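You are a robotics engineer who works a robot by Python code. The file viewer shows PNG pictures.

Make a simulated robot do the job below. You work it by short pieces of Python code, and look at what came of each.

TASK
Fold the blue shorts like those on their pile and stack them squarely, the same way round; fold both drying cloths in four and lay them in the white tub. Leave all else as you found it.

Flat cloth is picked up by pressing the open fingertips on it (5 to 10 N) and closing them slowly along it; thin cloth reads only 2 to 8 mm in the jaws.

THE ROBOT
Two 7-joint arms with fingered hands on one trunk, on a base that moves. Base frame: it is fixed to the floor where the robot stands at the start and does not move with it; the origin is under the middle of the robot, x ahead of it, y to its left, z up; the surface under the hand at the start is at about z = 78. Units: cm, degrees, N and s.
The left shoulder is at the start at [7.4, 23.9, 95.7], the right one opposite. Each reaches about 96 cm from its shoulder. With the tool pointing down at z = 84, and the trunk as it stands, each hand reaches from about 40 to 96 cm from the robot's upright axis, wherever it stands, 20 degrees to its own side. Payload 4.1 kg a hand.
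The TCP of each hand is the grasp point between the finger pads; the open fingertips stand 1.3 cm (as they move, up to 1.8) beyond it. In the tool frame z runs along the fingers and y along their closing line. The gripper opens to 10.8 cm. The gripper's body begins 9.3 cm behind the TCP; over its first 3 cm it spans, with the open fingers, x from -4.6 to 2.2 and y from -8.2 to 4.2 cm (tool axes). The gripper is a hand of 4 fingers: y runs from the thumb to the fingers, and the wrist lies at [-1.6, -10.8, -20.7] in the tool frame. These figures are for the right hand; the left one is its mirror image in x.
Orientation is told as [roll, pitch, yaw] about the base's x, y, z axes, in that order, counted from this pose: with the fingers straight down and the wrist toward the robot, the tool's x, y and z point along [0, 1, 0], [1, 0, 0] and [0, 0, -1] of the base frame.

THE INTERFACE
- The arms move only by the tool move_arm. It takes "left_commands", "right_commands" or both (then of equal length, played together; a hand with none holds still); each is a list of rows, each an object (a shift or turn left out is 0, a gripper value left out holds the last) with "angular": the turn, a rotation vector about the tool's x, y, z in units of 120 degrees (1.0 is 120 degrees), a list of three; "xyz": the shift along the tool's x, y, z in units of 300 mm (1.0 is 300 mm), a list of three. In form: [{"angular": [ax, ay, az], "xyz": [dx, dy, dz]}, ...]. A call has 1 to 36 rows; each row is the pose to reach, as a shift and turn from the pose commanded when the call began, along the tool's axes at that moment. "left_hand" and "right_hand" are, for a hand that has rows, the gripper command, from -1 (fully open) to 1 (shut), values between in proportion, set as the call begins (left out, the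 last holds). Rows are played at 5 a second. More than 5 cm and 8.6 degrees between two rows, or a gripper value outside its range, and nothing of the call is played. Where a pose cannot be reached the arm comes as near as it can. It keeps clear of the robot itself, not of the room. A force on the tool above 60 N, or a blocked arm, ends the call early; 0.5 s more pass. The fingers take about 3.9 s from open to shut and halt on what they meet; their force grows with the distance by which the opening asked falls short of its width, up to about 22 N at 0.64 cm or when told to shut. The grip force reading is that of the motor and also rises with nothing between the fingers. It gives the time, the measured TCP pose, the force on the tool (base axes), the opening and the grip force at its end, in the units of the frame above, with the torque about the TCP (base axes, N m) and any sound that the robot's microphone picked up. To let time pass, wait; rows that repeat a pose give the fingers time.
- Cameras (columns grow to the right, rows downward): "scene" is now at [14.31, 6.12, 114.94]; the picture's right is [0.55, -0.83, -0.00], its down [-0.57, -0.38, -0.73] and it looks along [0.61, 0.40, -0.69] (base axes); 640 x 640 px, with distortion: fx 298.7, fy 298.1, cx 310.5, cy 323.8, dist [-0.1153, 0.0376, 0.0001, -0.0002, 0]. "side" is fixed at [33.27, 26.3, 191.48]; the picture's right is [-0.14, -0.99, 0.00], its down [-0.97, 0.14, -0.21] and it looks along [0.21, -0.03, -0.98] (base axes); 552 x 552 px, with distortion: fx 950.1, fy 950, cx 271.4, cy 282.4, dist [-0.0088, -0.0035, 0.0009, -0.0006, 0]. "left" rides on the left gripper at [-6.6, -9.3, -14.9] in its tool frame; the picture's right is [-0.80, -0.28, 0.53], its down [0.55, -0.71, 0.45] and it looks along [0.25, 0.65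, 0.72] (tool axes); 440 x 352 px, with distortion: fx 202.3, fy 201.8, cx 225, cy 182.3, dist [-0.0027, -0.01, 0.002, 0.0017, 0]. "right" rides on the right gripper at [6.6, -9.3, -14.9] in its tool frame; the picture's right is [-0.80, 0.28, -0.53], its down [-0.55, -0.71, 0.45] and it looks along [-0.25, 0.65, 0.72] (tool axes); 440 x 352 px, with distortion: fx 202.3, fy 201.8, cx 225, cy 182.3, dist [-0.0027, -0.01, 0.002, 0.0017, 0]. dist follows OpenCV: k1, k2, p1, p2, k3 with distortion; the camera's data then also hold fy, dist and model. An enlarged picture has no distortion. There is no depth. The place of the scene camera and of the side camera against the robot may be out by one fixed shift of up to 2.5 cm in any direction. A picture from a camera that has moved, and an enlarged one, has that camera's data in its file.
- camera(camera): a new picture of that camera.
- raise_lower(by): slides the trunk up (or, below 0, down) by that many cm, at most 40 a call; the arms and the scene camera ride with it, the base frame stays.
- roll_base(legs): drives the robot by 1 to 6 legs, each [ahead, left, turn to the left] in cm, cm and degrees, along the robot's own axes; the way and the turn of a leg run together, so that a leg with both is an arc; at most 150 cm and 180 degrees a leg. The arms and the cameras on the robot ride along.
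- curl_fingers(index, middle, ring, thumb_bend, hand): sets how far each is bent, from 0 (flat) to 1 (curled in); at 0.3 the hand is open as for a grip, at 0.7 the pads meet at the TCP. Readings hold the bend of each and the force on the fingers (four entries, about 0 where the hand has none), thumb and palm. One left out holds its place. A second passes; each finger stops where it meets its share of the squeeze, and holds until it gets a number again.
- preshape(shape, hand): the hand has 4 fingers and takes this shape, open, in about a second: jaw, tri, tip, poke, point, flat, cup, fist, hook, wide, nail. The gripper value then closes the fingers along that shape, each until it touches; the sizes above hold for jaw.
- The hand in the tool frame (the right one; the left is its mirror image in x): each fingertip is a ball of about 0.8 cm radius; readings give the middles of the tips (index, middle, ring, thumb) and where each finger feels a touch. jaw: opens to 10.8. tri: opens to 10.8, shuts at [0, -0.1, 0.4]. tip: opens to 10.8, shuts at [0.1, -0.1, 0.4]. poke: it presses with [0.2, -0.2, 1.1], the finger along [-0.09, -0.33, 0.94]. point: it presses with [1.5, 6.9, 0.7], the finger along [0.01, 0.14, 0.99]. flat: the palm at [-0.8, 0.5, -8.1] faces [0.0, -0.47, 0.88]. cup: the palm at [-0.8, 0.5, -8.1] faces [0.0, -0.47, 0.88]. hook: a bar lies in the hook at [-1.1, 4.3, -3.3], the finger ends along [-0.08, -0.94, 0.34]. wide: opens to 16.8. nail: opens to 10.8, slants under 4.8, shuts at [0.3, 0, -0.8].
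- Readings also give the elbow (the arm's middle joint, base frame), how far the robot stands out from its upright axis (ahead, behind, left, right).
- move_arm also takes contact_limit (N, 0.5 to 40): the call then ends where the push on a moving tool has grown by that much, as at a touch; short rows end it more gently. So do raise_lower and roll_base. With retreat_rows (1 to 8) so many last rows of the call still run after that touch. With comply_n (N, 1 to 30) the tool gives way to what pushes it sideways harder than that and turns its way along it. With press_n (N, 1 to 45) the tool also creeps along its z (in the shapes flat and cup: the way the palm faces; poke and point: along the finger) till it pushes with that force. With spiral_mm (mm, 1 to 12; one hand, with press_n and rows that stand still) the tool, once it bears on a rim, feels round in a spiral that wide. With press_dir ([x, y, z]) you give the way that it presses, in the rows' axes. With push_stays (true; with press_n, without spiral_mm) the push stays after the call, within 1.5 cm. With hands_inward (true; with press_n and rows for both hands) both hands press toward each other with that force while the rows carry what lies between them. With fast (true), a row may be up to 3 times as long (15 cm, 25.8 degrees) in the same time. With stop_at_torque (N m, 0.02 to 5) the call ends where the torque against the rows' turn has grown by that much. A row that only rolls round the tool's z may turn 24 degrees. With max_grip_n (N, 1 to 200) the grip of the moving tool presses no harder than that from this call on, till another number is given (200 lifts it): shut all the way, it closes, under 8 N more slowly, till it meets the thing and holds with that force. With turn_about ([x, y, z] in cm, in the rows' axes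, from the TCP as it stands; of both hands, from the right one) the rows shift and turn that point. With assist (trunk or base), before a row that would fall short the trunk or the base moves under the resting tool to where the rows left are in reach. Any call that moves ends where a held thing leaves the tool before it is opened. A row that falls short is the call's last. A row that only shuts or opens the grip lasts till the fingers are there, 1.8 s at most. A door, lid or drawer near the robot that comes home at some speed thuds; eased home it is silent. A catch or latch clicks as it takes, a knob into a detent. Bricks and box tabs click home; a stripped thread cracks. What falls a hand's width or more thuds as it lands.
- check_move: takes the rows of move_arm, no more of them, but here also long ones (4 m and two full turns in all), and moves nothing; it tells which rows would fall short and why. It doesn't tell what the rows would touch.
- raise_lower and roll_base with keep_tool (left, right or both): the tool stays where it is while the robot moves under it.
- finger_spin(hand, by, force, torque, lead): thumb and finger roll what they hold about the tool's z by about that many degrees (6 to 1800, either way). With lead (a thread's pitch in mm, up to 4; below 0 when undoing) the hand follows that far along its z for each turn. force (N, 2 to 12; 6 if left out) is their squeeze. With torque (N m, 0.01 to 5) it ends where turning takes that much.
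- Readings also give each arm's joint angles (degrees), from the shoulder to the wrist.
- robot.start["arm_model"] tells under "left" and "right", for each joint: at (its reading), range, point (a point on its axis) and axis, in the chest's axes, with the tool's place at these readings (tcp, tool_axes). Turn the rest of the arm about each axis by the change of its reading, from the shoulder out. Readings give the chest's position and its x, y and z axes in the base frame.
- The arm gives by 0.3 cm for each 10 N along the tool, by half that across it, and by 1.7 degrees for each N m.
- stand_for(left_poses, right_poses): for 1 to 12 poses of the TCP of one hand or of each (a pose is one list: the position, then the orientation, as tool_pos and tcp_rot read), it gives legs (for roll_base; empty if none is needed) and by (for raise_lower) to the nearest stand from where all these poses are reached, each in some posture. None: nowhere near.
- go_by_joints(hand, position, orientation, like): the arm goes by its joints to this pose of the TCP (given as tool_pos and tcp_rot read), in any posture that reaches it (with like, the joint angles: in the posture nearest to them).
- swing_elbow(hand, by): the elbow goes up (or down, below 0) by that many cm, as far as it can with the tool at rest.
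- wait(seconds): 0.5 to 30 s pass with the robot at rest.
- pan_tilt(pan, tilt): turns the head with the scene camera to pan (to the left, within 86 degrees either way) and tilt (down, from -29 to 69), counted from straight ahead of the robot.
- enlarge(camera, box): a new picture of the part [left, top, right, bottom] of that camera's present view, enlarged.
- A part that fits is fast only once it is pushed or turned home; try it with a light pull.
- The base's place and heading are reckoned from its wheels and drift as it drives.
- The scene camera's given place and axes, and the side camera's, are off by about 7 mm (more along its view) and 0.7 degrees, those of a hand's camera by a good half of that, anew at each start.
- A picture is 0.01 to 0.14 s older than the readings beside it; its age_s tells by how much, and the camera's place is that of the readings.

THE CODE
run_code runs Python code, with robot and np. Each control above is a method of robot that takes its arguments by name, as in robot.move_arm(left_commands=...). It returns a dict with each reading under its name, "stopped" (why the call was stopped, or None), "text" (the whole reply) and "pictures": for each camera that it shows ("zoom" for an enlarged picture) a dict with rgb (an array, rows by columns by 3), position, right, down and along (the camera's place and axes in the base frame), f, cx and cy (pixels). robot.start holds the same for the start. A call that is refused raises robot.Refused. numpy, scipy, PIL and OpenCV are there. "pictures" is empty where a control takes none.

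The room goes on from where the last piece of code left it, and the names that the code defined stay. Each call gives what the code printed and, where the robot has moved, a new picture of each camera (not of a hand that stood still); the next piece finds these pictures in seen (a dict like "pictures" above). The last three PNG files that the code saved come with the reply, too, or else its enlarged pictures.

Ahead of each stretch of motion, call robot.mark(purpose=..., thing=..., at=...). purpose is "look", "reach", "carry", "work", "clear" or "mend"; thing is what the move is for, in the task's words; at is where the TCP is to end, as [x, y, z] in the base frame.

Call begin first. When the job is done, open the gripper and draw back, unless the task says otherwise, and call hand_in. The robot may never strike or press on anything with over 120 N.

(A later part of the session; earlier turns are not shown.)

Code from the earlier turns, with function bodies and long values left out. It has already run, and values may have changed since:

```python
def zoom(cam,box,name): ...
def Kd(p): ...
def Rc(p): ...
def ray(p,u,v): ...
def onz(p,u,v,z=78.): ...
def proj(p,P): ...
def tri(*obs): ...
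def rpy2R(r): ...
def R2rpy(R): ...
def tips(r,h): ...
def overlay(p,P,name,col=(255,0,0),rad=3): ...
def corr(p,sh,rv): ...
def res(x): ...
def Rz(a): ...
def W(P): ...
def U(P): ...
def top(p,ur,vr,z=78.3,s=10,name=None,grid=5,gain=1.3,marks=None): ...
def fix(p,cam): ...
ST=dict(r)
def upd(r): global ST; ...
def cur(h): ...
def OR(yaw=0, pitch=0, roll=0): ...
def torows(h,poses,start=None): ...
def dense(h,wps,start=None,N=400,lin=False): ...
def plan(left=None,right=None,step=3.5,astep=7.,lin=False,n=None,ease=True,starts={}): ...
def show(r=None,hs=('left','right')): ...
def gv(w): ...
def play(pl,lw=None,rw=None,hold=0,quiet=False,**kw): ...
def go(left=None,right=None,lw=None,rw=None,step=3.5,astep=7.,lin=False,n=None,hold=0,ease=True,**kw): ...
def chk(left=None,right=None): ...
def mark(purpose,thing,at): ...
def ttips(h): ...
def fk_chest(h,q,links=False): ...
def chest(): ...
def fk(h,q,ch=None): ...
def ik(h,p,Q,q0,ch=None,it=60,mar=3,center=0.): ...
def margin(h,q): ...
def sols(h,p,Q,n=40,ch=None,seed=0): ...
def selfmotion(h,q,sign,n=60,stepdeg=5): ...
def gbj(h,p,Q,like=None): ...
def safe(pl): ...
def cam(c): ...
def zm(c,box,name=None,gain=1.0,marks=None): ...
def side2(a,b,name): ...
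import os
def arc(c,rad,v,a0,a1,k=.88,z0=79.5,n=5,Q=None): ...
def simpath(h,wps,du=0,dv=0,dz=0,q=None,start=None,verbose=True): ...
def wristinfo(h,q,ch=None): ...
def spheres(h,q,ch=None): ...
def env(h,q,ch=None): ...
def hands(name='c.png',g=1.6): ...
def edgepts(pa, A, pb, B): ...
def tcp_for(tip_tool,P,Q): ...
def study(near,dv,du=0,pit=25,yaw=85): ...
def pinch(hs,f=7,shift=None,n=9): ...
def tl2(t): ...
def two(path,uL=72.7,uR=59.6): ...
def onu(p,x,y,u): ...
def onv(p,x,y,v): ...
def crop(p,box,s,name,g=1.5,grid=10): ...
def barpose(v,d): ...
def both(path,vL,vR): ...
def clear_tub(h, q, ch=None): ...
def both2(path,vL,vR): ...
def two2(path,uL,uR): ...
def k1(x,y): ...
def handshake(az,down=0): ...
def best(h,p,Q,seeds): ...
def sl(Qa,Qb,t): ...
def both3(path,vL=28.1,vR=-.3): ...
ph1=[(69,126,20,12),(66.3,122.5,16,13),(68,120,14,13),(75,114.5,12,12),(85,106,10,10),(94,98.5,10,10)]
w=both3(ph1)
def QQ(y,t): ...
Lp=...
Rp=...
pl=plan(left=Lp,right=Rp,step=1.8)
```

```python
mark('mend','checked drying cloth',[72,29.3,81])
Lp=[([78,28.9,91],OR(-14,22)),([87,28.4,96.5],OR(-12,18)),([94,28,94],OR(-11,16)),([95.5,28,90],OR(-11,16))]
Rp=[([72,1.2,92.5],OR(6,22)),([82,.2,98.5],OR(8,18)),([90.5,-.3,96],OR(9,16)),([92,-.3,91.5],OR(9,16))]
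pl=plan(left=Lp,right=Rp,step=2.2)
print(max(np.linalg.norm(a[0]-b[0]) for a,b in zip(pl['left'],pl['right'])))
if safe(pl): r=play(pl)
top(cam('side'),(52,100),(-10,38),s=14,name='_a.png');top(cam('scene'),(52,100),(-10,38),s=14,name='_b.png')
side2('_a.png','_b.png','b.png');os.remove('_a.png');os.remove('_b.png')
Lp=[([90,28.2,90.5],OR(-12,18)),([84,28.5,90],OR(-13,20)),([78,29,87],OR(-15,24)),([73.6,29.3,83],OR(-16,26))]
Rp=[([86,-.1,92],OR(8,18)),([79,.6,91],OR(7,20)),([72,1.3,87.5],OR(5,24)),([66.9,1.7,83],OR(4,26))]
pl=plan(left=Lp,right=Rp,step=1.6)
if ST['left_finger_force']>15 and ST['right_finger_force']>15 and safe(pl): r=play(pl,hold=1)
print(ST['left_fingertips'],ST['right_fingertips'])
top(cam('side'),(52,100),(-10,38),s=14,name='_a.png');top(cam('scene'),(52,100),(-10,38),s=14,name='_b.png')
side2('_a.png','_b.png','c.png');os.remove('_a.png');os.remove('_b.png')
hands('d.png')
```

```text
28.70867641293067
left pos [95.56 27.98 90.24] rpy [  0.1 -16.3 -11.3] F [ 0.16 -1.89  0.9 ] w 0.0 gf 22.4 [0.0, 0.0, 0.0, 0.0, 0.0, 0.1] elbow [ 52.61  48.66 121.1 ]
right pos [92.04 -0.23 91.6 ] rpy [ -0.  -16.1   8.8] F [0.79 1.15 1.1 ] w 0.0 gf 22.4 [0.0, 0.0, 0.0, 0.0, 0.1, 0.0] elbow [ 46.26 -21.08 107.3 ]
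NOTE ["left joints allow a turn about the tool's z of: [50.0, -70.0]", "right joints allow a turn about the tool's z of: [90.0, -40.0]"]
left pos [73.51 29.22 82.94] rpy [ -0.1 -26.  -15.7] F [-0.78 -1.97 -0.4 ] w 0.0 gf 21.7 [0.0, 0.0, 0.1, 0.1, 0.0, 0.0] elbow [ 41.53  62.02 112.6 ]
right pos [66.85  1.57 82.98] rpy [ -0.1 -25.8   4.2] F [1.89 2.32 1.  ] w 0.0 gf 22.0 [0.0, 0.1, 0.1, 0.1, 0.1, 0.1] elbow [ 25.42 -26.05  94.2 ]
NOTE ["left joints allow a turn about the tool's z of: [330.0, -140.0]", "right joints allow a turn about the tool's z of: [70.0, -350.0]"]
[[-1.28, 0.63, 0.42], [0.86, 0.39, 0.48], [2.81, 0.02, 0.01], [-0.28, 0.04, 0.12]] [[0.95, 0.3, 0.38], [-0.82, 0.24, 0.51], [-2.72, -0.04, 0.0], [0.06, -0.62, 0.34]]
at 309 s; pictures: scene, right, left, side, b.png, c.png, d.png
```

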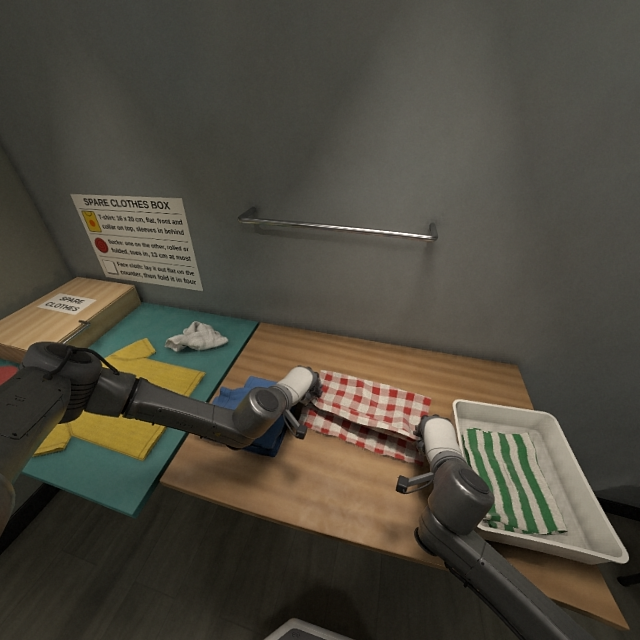

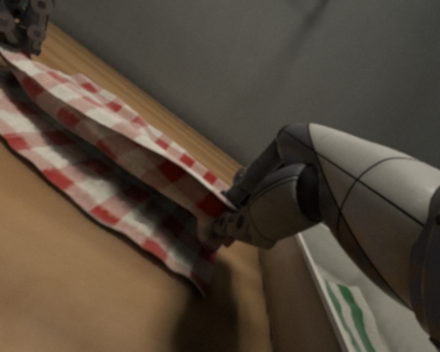

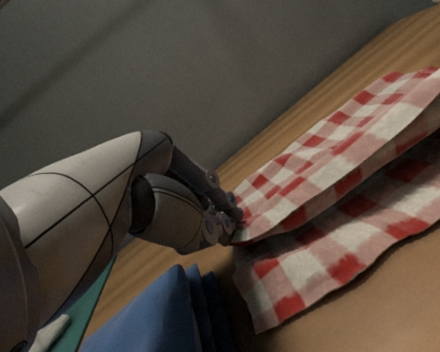

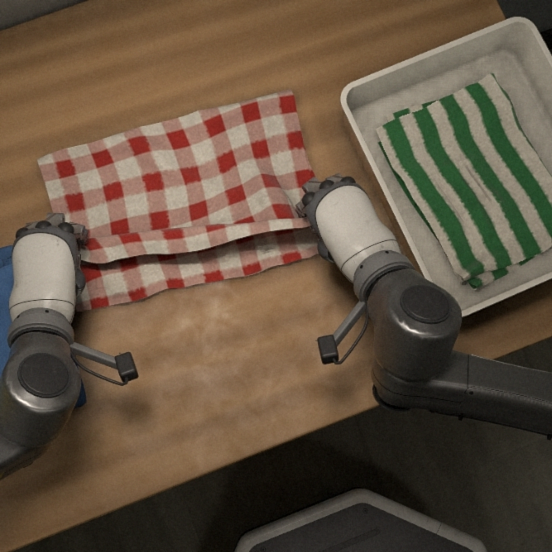

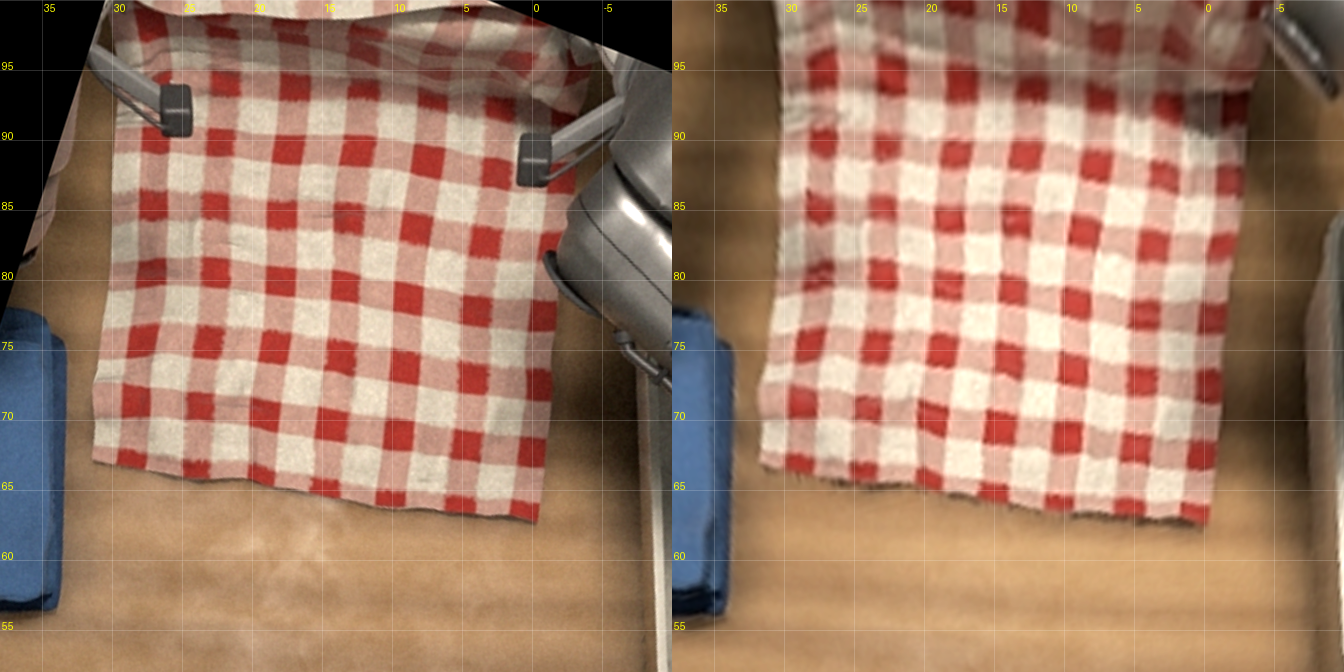

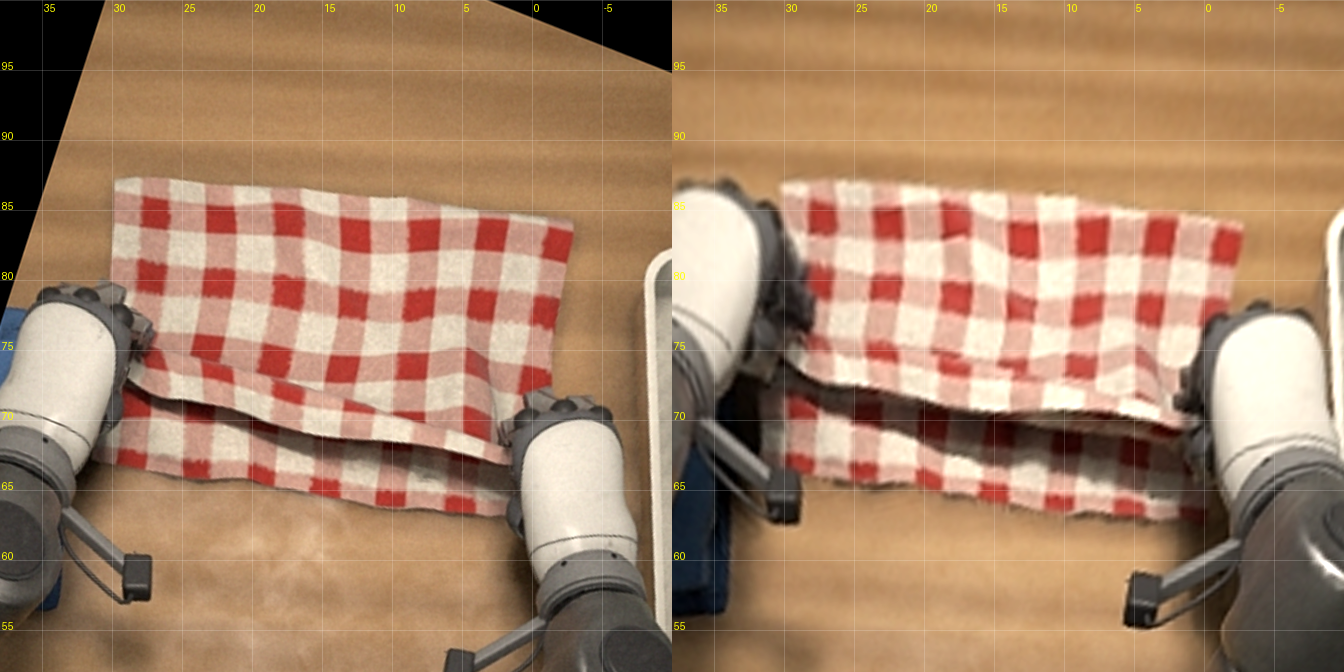

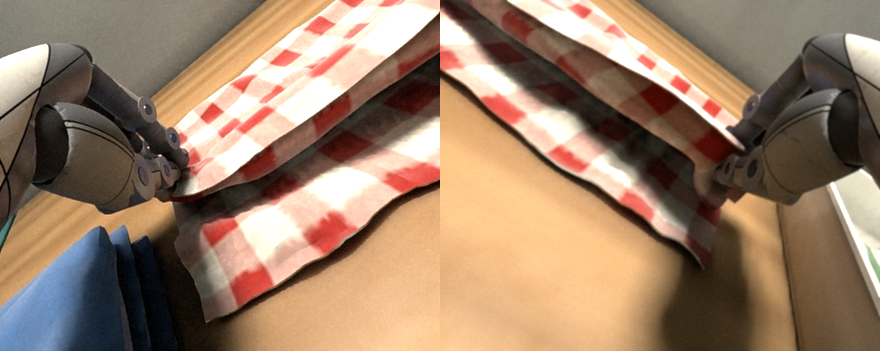

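```python
show()
```

```text
left pos [73.51 29.22 82.94] rpy [ -0.1 -26.  -15.7] F [-0.78 -1.97 -0.4 ] w 0.0 gf 21.7 [0.0, 0.0, 0.1, 0.1, 0.0, 0.0] elbow [ 41.53  62.02 112.6 ]
right pos [66.85  1.57 82.98] rpy [ -0.1 -25.8   4.2] F [1.89 2.32 1.  ] w 0.0 gf 22.0 [0.0, 0.1, 0.1, 0.1, 0.1, 0.1] elbow [ 25.42 -26.05  94.2 ]
at 309 s; pictures: none, as the robot has not moved
```

```python
ps=cam('side');pc=cam('scene')
top(ps,(45,100),(-38,45),z=78.5,s=10,name='a.png')
zm('scene',[150,130,500,430],'b.png',1.2)
hands('c.png')
print(ttips('left'),ttips('right'))
```

```text
[[73.89 27.78 82.84]
 [74.28 29.89 82.68]
 [74.3  31.91 82.94]
 [73.52 28.92 82.85]] [[67.22  2.55 82.77]
 [67.35  0.78 82.63]
 [67.01 -1.15 82.97]
 [66.44  1.6  82.4 ]]
at 309 s; pictures: a.png, b.png, c.png
```

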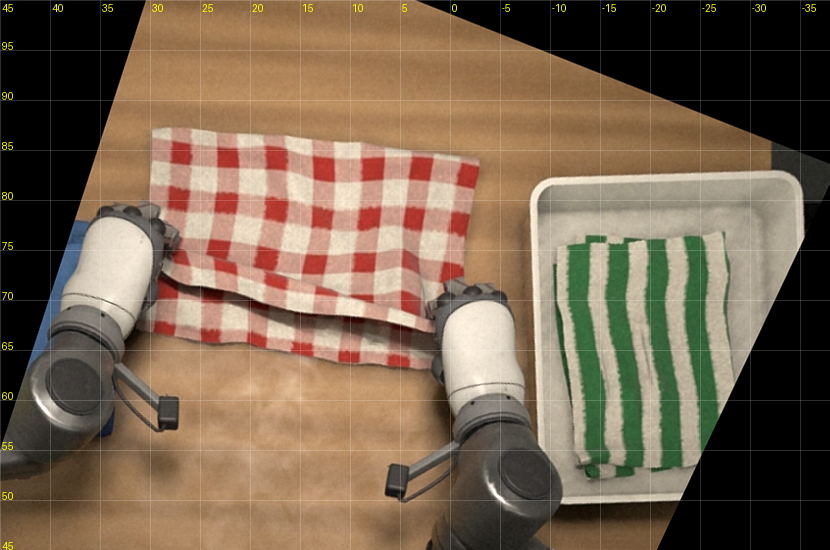

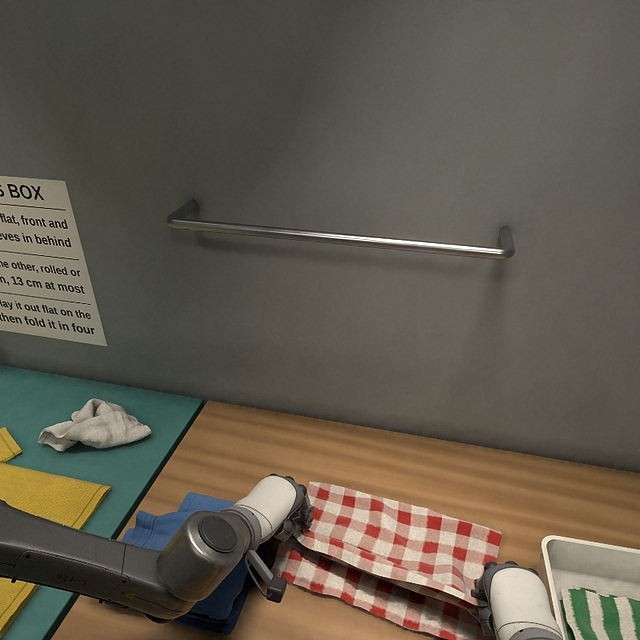

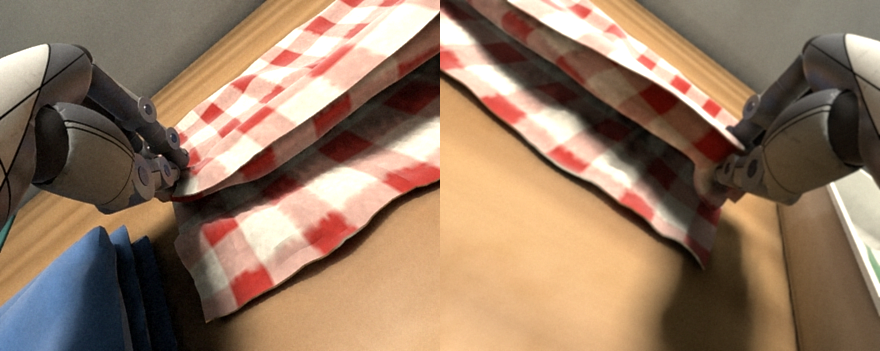

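```python
zm('scene',[270,380,430,490],'a.png',1.4)
zm('left',[200,80,440,320],'b.png',1.6)
zm('right',[0,80,240,320],'c.png',1.6)
```

```text
at 309 s; pictures: a.png, b.png, c.png
```

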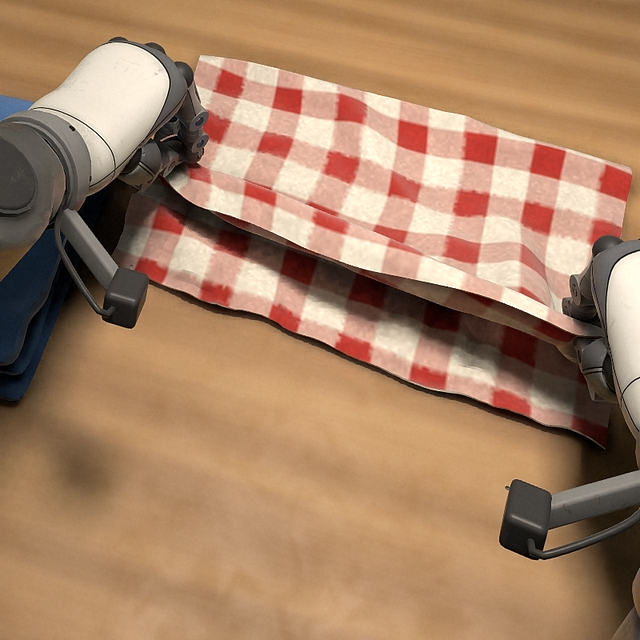

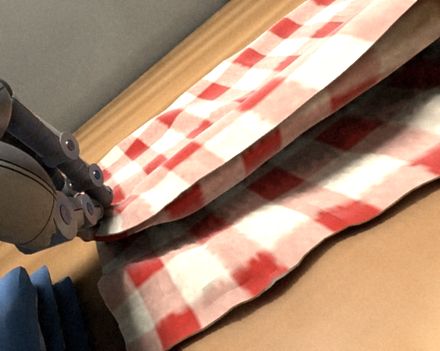

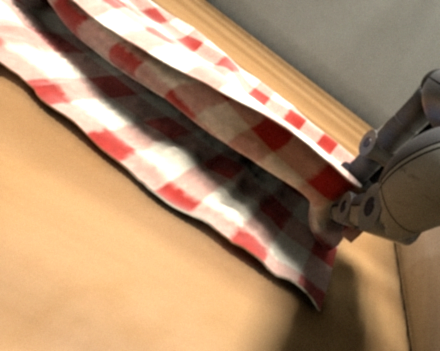

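```python
mark('work','checked drying cloth',[72.4,29.3,80.9])
r=go(left=[([72.4,29.3,80.9],OR(-16,24))],right=[([65.8,1.6,80.9],OR(4,24))],n=4,step=1.5)
mark('clear','checked drying cloth',[64,33,91])
r=play({h:[cur(h)]*5 for h in('left','right')},lw=3.5,rw=3.5)
hands('b.png')
print(ttips('left'),ttips('right'))
zm('scene',[270,380,430,490],'a.png',1.4)
```

```text
left pos [72.47 29.28 80.86] rpy [  0.1 -23.9 -16.2] F [-1.23 -1.25  0.  ] w 0.0 gf 21.7 [0.0, 0.0, 0.1, 0.0, 0.0, 0.1] elbow [ 41.16  61.8  111.7 ]
right pos [65.81  1.58 80.94] rpy [  0.  -24.3   4.1] F [2.28 3.05 1.6 ] w 0.0 gf 21.5 [0.0, 0.1, 0.1, 0.0, 0.1, 0.1] elbow [ 24.35 -25.8   93.8 ]
NOTE ["left joints allow a turn about the tool's z of: [330.0, -140.0]", "right joints allow a turn about the tool's z of: [70.0, -350.0]"]
left pos [72.48 29.33 80.86] rpy [  0.1 -24.  -16.2] F [-1.05  0.35 -0.2 ] w 3.61 gf 0.1 [0.1, 0.1, 0.1, 0.0, 0.1, 0.1] elbow [ 41.16  61.8  111.7 ]
right pos [65.81  1.58 80.94] rpy [  0.  -24.3   4.1] F [1.24 1.76 0.8 ] w 3.56 gf 0.1 [0.0, 0.1, 0.0, 0.1, 0.0, 0.0] elbow [ 24.35 -25.8   93.8 ]
NOTE ["left joints allow a turn about the tool's z of: [330.0, -140.0]", "right joints allow a turn about the tool's z of: [70.0, -350.0]"]
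[[74.56 27.76 81.54]
 [75.24 29.59 81.59]
 [75.46 31.41 81.83]
 [70.32 30.21 79.5 ]] [[68.11  2.67 81.59]
 [68.28  0.85 81.52]
 [68.41 -0.97 81.98]
 [63.59  1.2  79.6 ]]
at 312 s; pictures: scene, right, left, side, b.png, a.png
```

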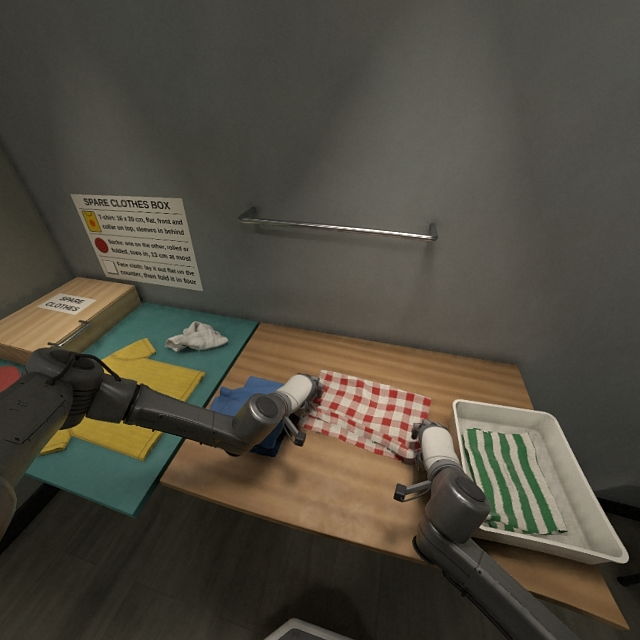

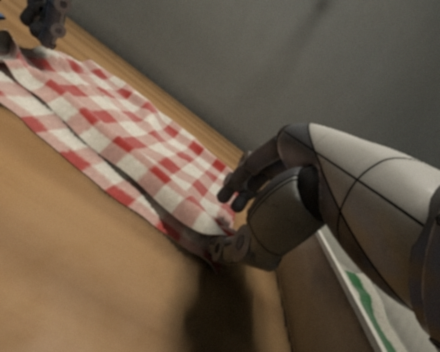

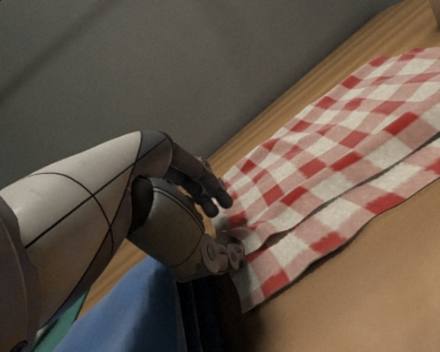

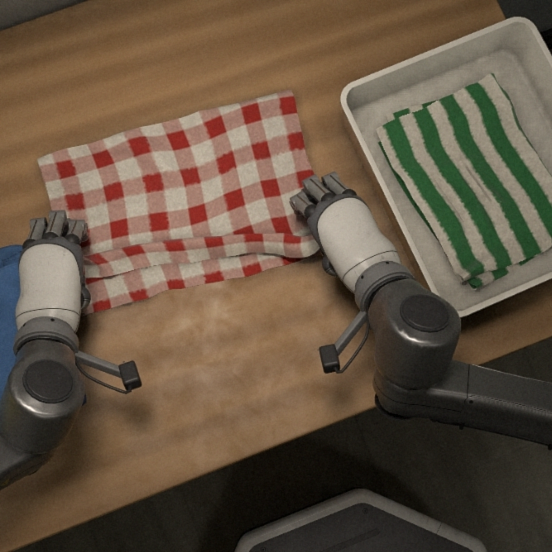

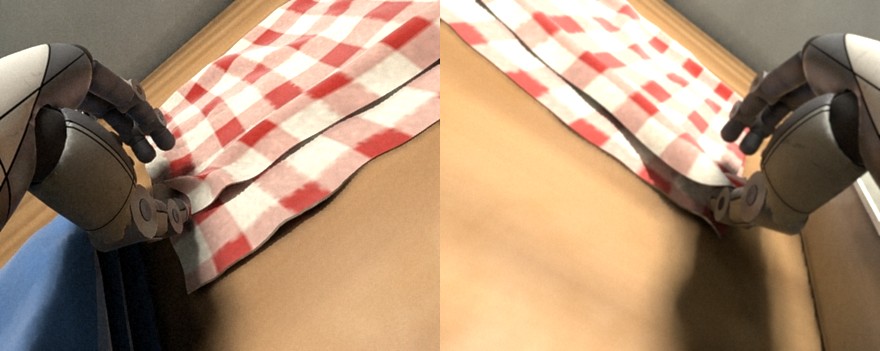

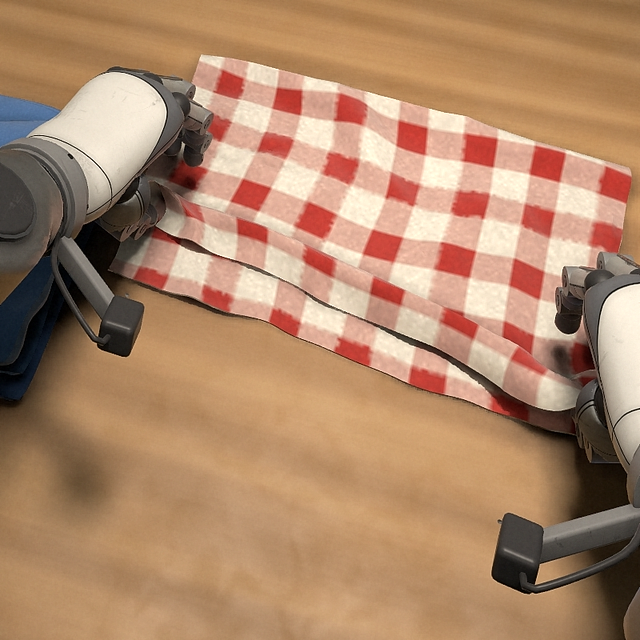

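```python
q=zm('side',[20,70,340,390])
top(q,(55,95),(-8,38),z=78.8,s=18,name='a.png',marks=np.r_[ttips('left'),ttips('right')])
zm('left',[170,130,350,310],'b.png',1.8)
zm('right',[110,130,290,310],'c.png',1.8)
```

```text
at 312 s; pictures: a.png, b.png, c.png
```

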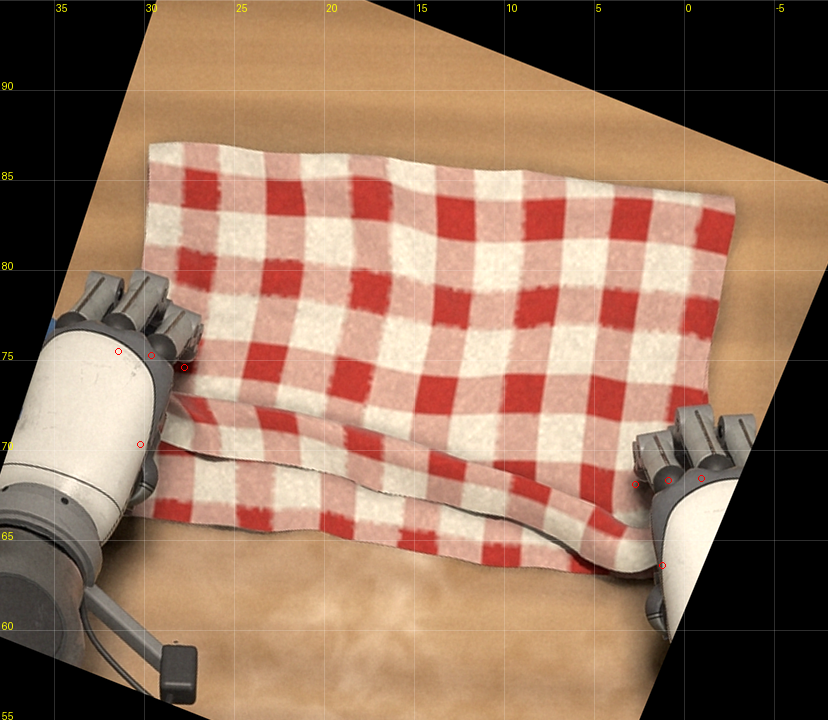

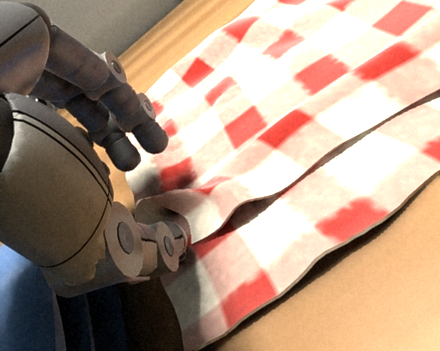

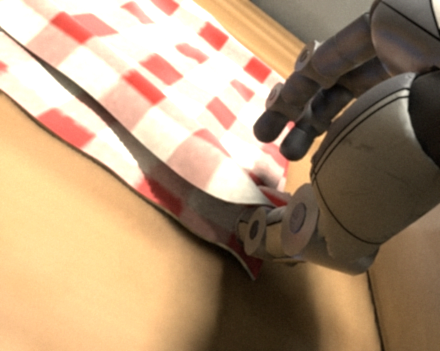

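```python
zm('scene',[310,405,370,465],'_a.png',1.4);zm('scene',[365,415,425,475],'_b.png',1.4);side2('_a.png','_b.png','a.png')
zm('side',[75,210,175,310],'_a.png',1.4);zm('side',[225,190,325,290],'_b.png',1.4);side2('_a.png','_b.png','b.png')
zm('left',[230,160,340,270],'_a.png',1.3);zm('right',[110,160,230,280],'_b.png',1.3);side2('_a.png','_b.png','c.png')
os.remove('_a.png');os.remove('_b.png')
```

```text
at 312 s; pictures: a.png, b.png, c.png
```

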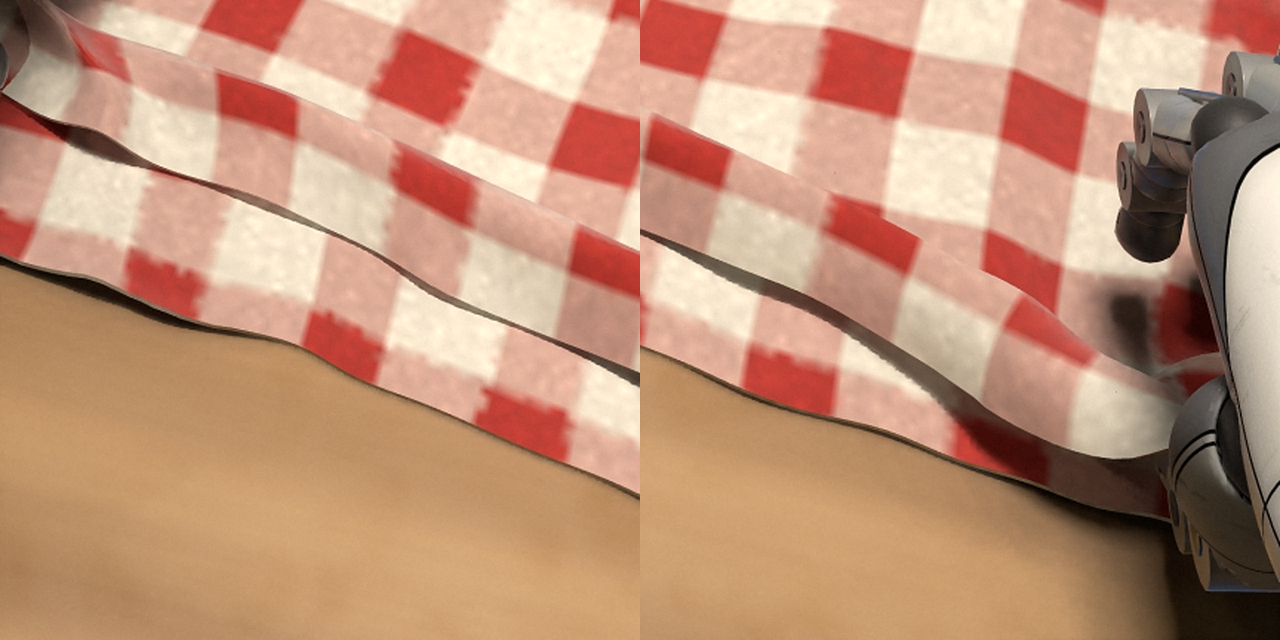

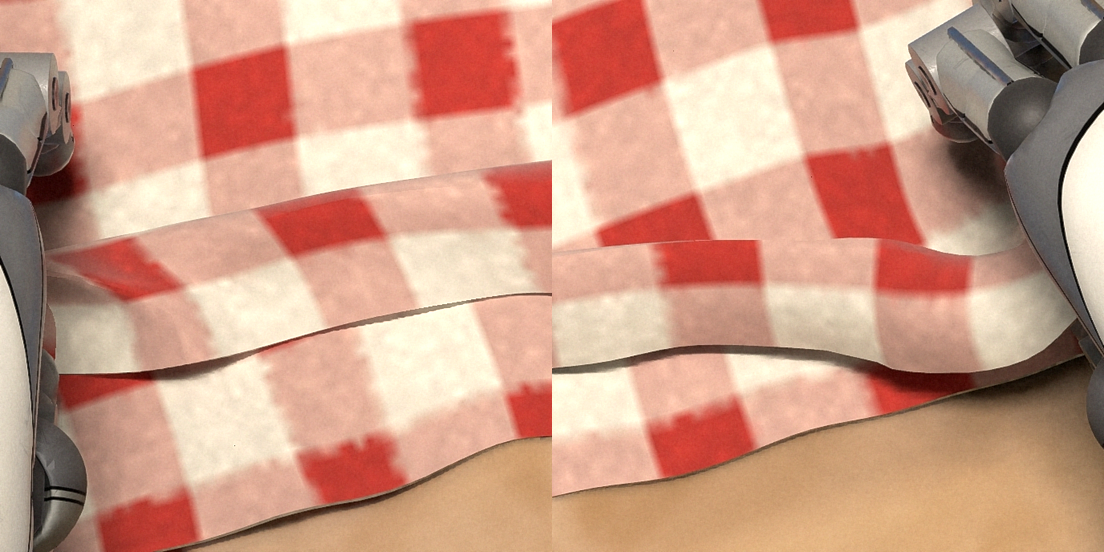

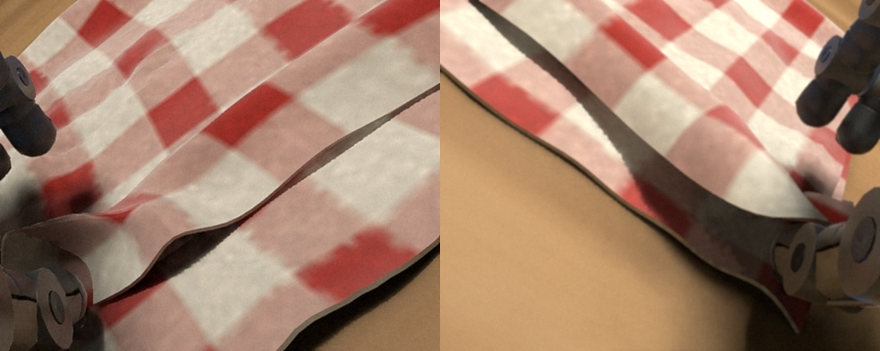

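```python
mark('reach','checked drying cloth',[73,25.5,83.3])
pl=plan(left=[([70.2,29.8,81.6],OR(-16,22)),([70.2,28.5,84.0],OR(-15,12)),([72.6,25.7,83.6],OR(-13,1))],
        right=[([63.6,1.5,81.7],OR(4,22)),([63.8,2.6,84.0],OR(3,12)),([67.2,5.4,83.6],OR(-1,1))],step=1.6,astep=4)
print(len(pl['left']),safe(pl))
r=play(pl)
q=zm('side',[20,70,340,390])
top(q,(55,95),(-8,38),z=78.8,s=18,name='a.png',marks=np.r_[ttips('left'),ttips('right')])
hands('b.png')
zm('scene',[270,380,430,490],'c.png',1.4)
```

```text
9 True
left pos [72.55 25.64 83.63] rpy [ -0.2  -1.1 -12.7] F [-1.11 -0.35  0.2 ] w 3.61 gf 0.0 [0.0, 0.0, 0.0, 0.0, 0.0, 0.0] elbow [ 48.8   56.78 120.5 ]
right pos [67.24  5.37 83.61] rpy [ 0.3 -0.8 -0.8] F [ 1.41 -0.13  0.5 ] w 3.56 gf 0.1 [0.0, 0.0, 0.0, 0.0, 0.0, 0.1] elbow [ 33.91 -20.69  95.8 ]
NOTE ["left joints allow a turn about the tool's z of: [360.0, -120.0]", "right joints allow a turn about the tool's z of: [50.0, -250.0]"]
at 314 s; pictures: scene, right, left, side, a.png, b.png, c.png
```

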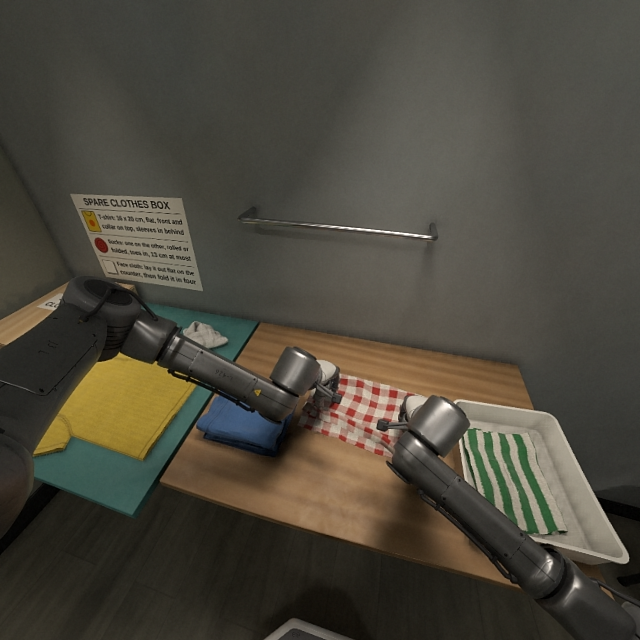

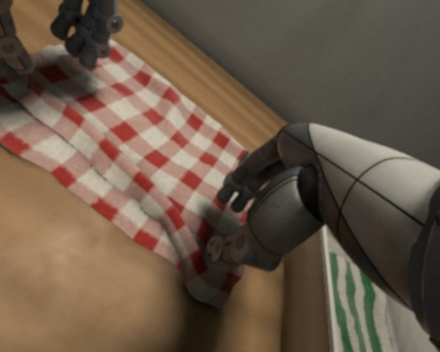

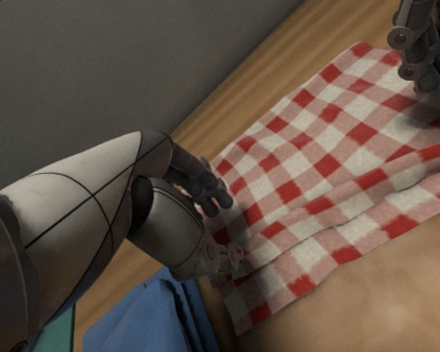

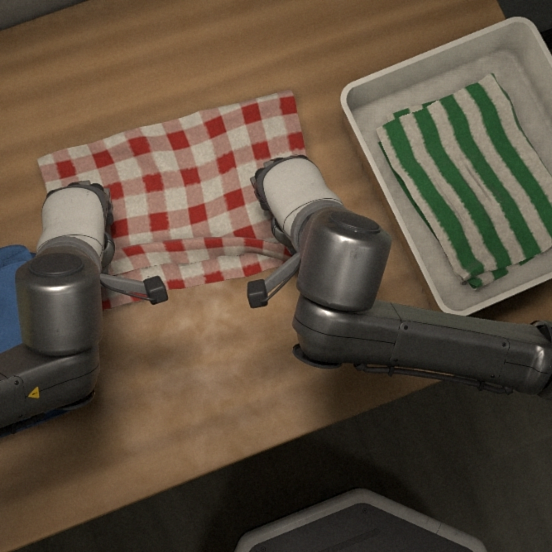

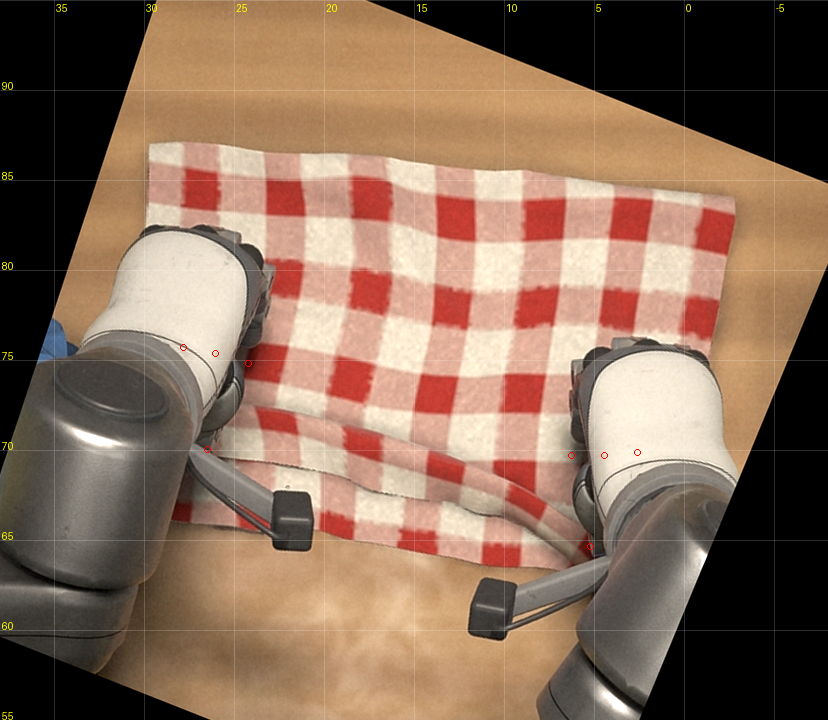

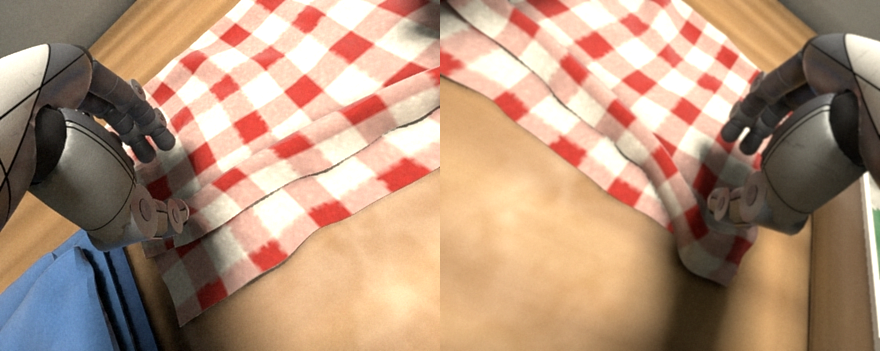

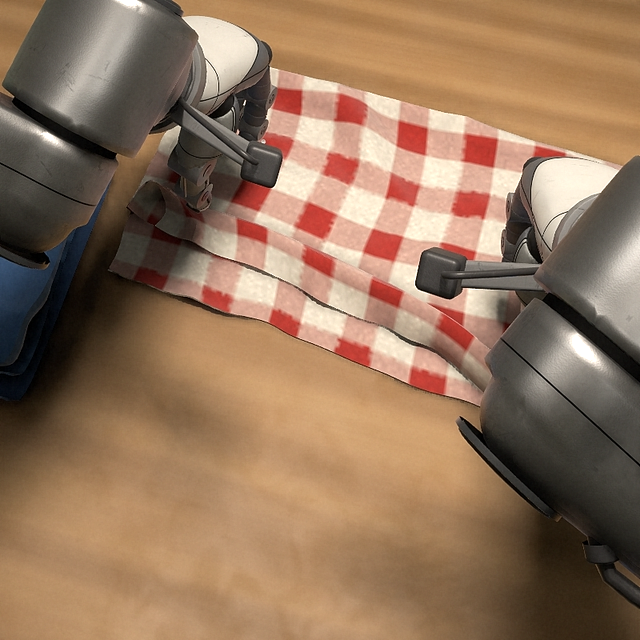

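```python
ql=zm('left',[130,120,400,352]);qr=zm('right',[80,100,340,352])
mk=np.r_[ttips('left'),ttips('right')]
top(ql,(58,80),(12,36),z=79.0,s=26,name='_a.png',marks=mk,gain=1.8);top(qr,(58,80),(-5,19),z=79.0,s=26,name='_b.png',marks=mk,gain=1.8);side2('_a.png','_b.png','a.png');os.remove('_a.png');os.remove('_b.png')
zm('scene',[288,405,328,445],'b.png',2.0)
zm('right',[150,160,330,340],'c.png',2.0)
```

```text
at 314 s; pictures: a.png, b.png, c.png
```

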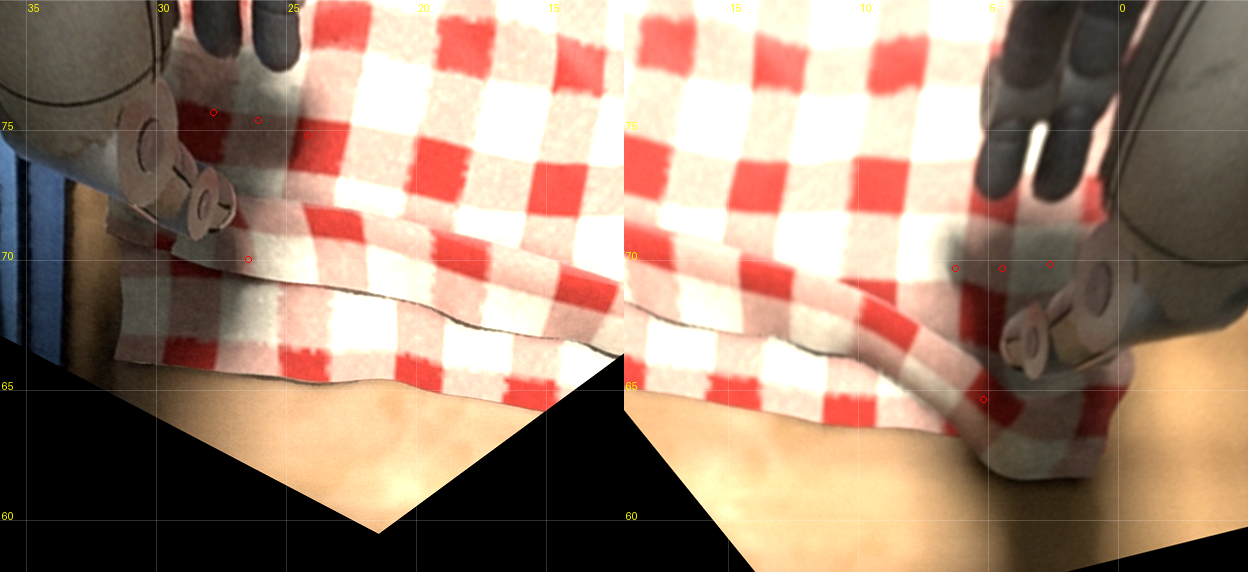

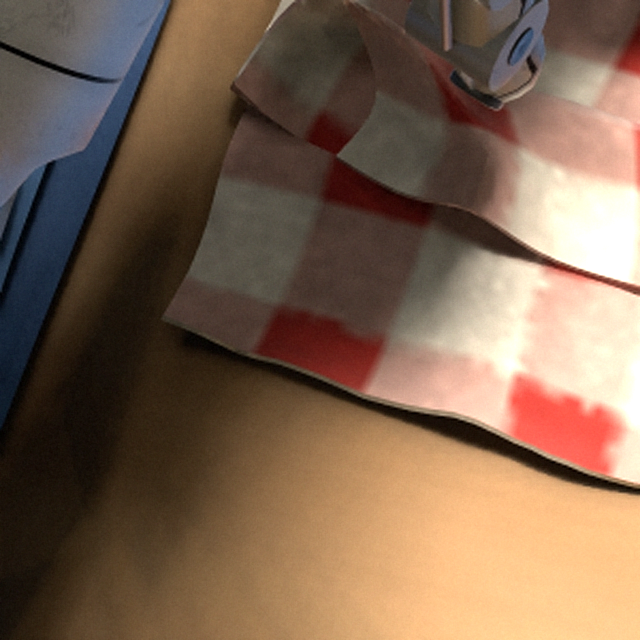

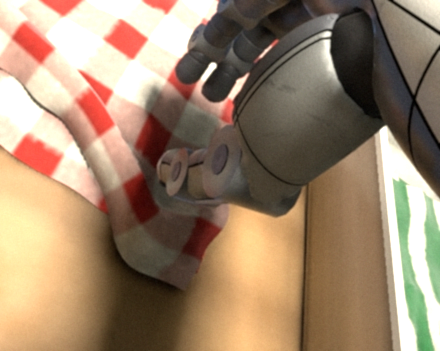

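```python
mark('work','checked drying cloth',[70.3,26.2,79.5])
pl=plan(left=[([73.1,25.6,82.2],OR(-13,1)),([73.2,25.55,80.4],OR(-13,1))],right=[([69.2,8.3,82.6],OR(-2,1)),([69.5,8.7,80.4],OR(-2,1))],step=1.6)
print(safe(pl))
r=play(pl,quiet=True)
r=play({h:[cur(h)]*4 for h in('left','right')},press_n=6)
print(ttips('left'),ttips('right'))
hands('b.png')
pl={}
for h,d,k in(('left',3.0,11),('right',1.9,7)):
    p,Q=cur(h)
    pl[h]=[(p-Q[:,1]*np.array([1,1,0])*d*min(1,(i+1)/k),Q) for i in range(12)]
print(pl['left'][-1][0],pl['right'][-1][0])
r=play(pl,lw=9.6,rw=7.4,press_n=6)
print(ttips('left'),ttips('right'))
hands('c.png')
zm('scene',[270,380,430,490],'a.png',1.4)
```

```text
True
NOTE ["left joints allow a turn about the tool's z of: [130.0, -40.0]", "right joints allow a turn about the tool's z of: [40.0, -240.0]"]
left pos [73.21 25.65 79.52] rpy [  0.2  -0.8 -13.2] F [ 0.32 -0.39  0.7 ] w 3.63 gf 0.0 [0.0, 0.1, 0.0, 0.1, 0.0, 0.0] elbow [ 48.52  55.61 117.3 ]
right pos [69.51  8.69 79.96] rpy [-0.1 -1.2 -2. ] F [-0.33 -0.95  2.3 ] w 3.56 gf 0.0 [0.1, 0.0, 0.1, 0.0, 0.0, 0.1] elbow [ 35.01 -16.94  95.4 ]
NOTE ["left joints allow a turn about the tool's z of: [130.0, -40.0]", "right joints allow a turn about the tool's z of: [40.0, -230.0]"]
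[[75.44 24.17 79.18]
 [76.03 26.04 79.18]
 [76.37 27.76 79.53]
 [70.67 26.49 79.18]] [[71.98  9.53 79.63]
 [71.93  7.7  79.54]
 [72.04  5.87 79.97]
 [66.92  8.56 79.61]]
[70.29 26.33 79.52] [67.61  8.76 79.96]
left pos [70.33 26.26 79.33] rpy [  0.2  -0.9 -13.2] F [ 0.1  -0.02  4.3 ] w 8.48 gf 1.0 [0.0, 0.0, 0.0, 0.0, 0.0, 0.1] elbow [ 47.37  57.22 116.7 ]
right pos [67.69  8.81 79.34] rpy [-0.1 -1.  -2.1] F [0.26 1.07 4.  ] w 7.36 gf 0.0 [0.0, 0.0, 0.1, 0.0, 0.0, 0.0] elbow [ 33.73 -17.15  94.7 ]
NOTE ["left joints allow a turn about the tool's z of: [360.0, -50.0]", "right joints allow a turn about the tool's z of: [30.0, -240.0]"]
[[74.84 24.43 78.97]
 [75.54 26.09 78.99]
 [75.36 28.   79.39]
 [65.72 27.99 78.94]] [[72.23  9.52 79.  ]
 [72.14  7.75 78.94]
 [72.01  5.86 79.43]
 [63.13  8.48 79.07]]
at 320 s; pictures: scene, right, left, side, b.png, c.png, a.png
```

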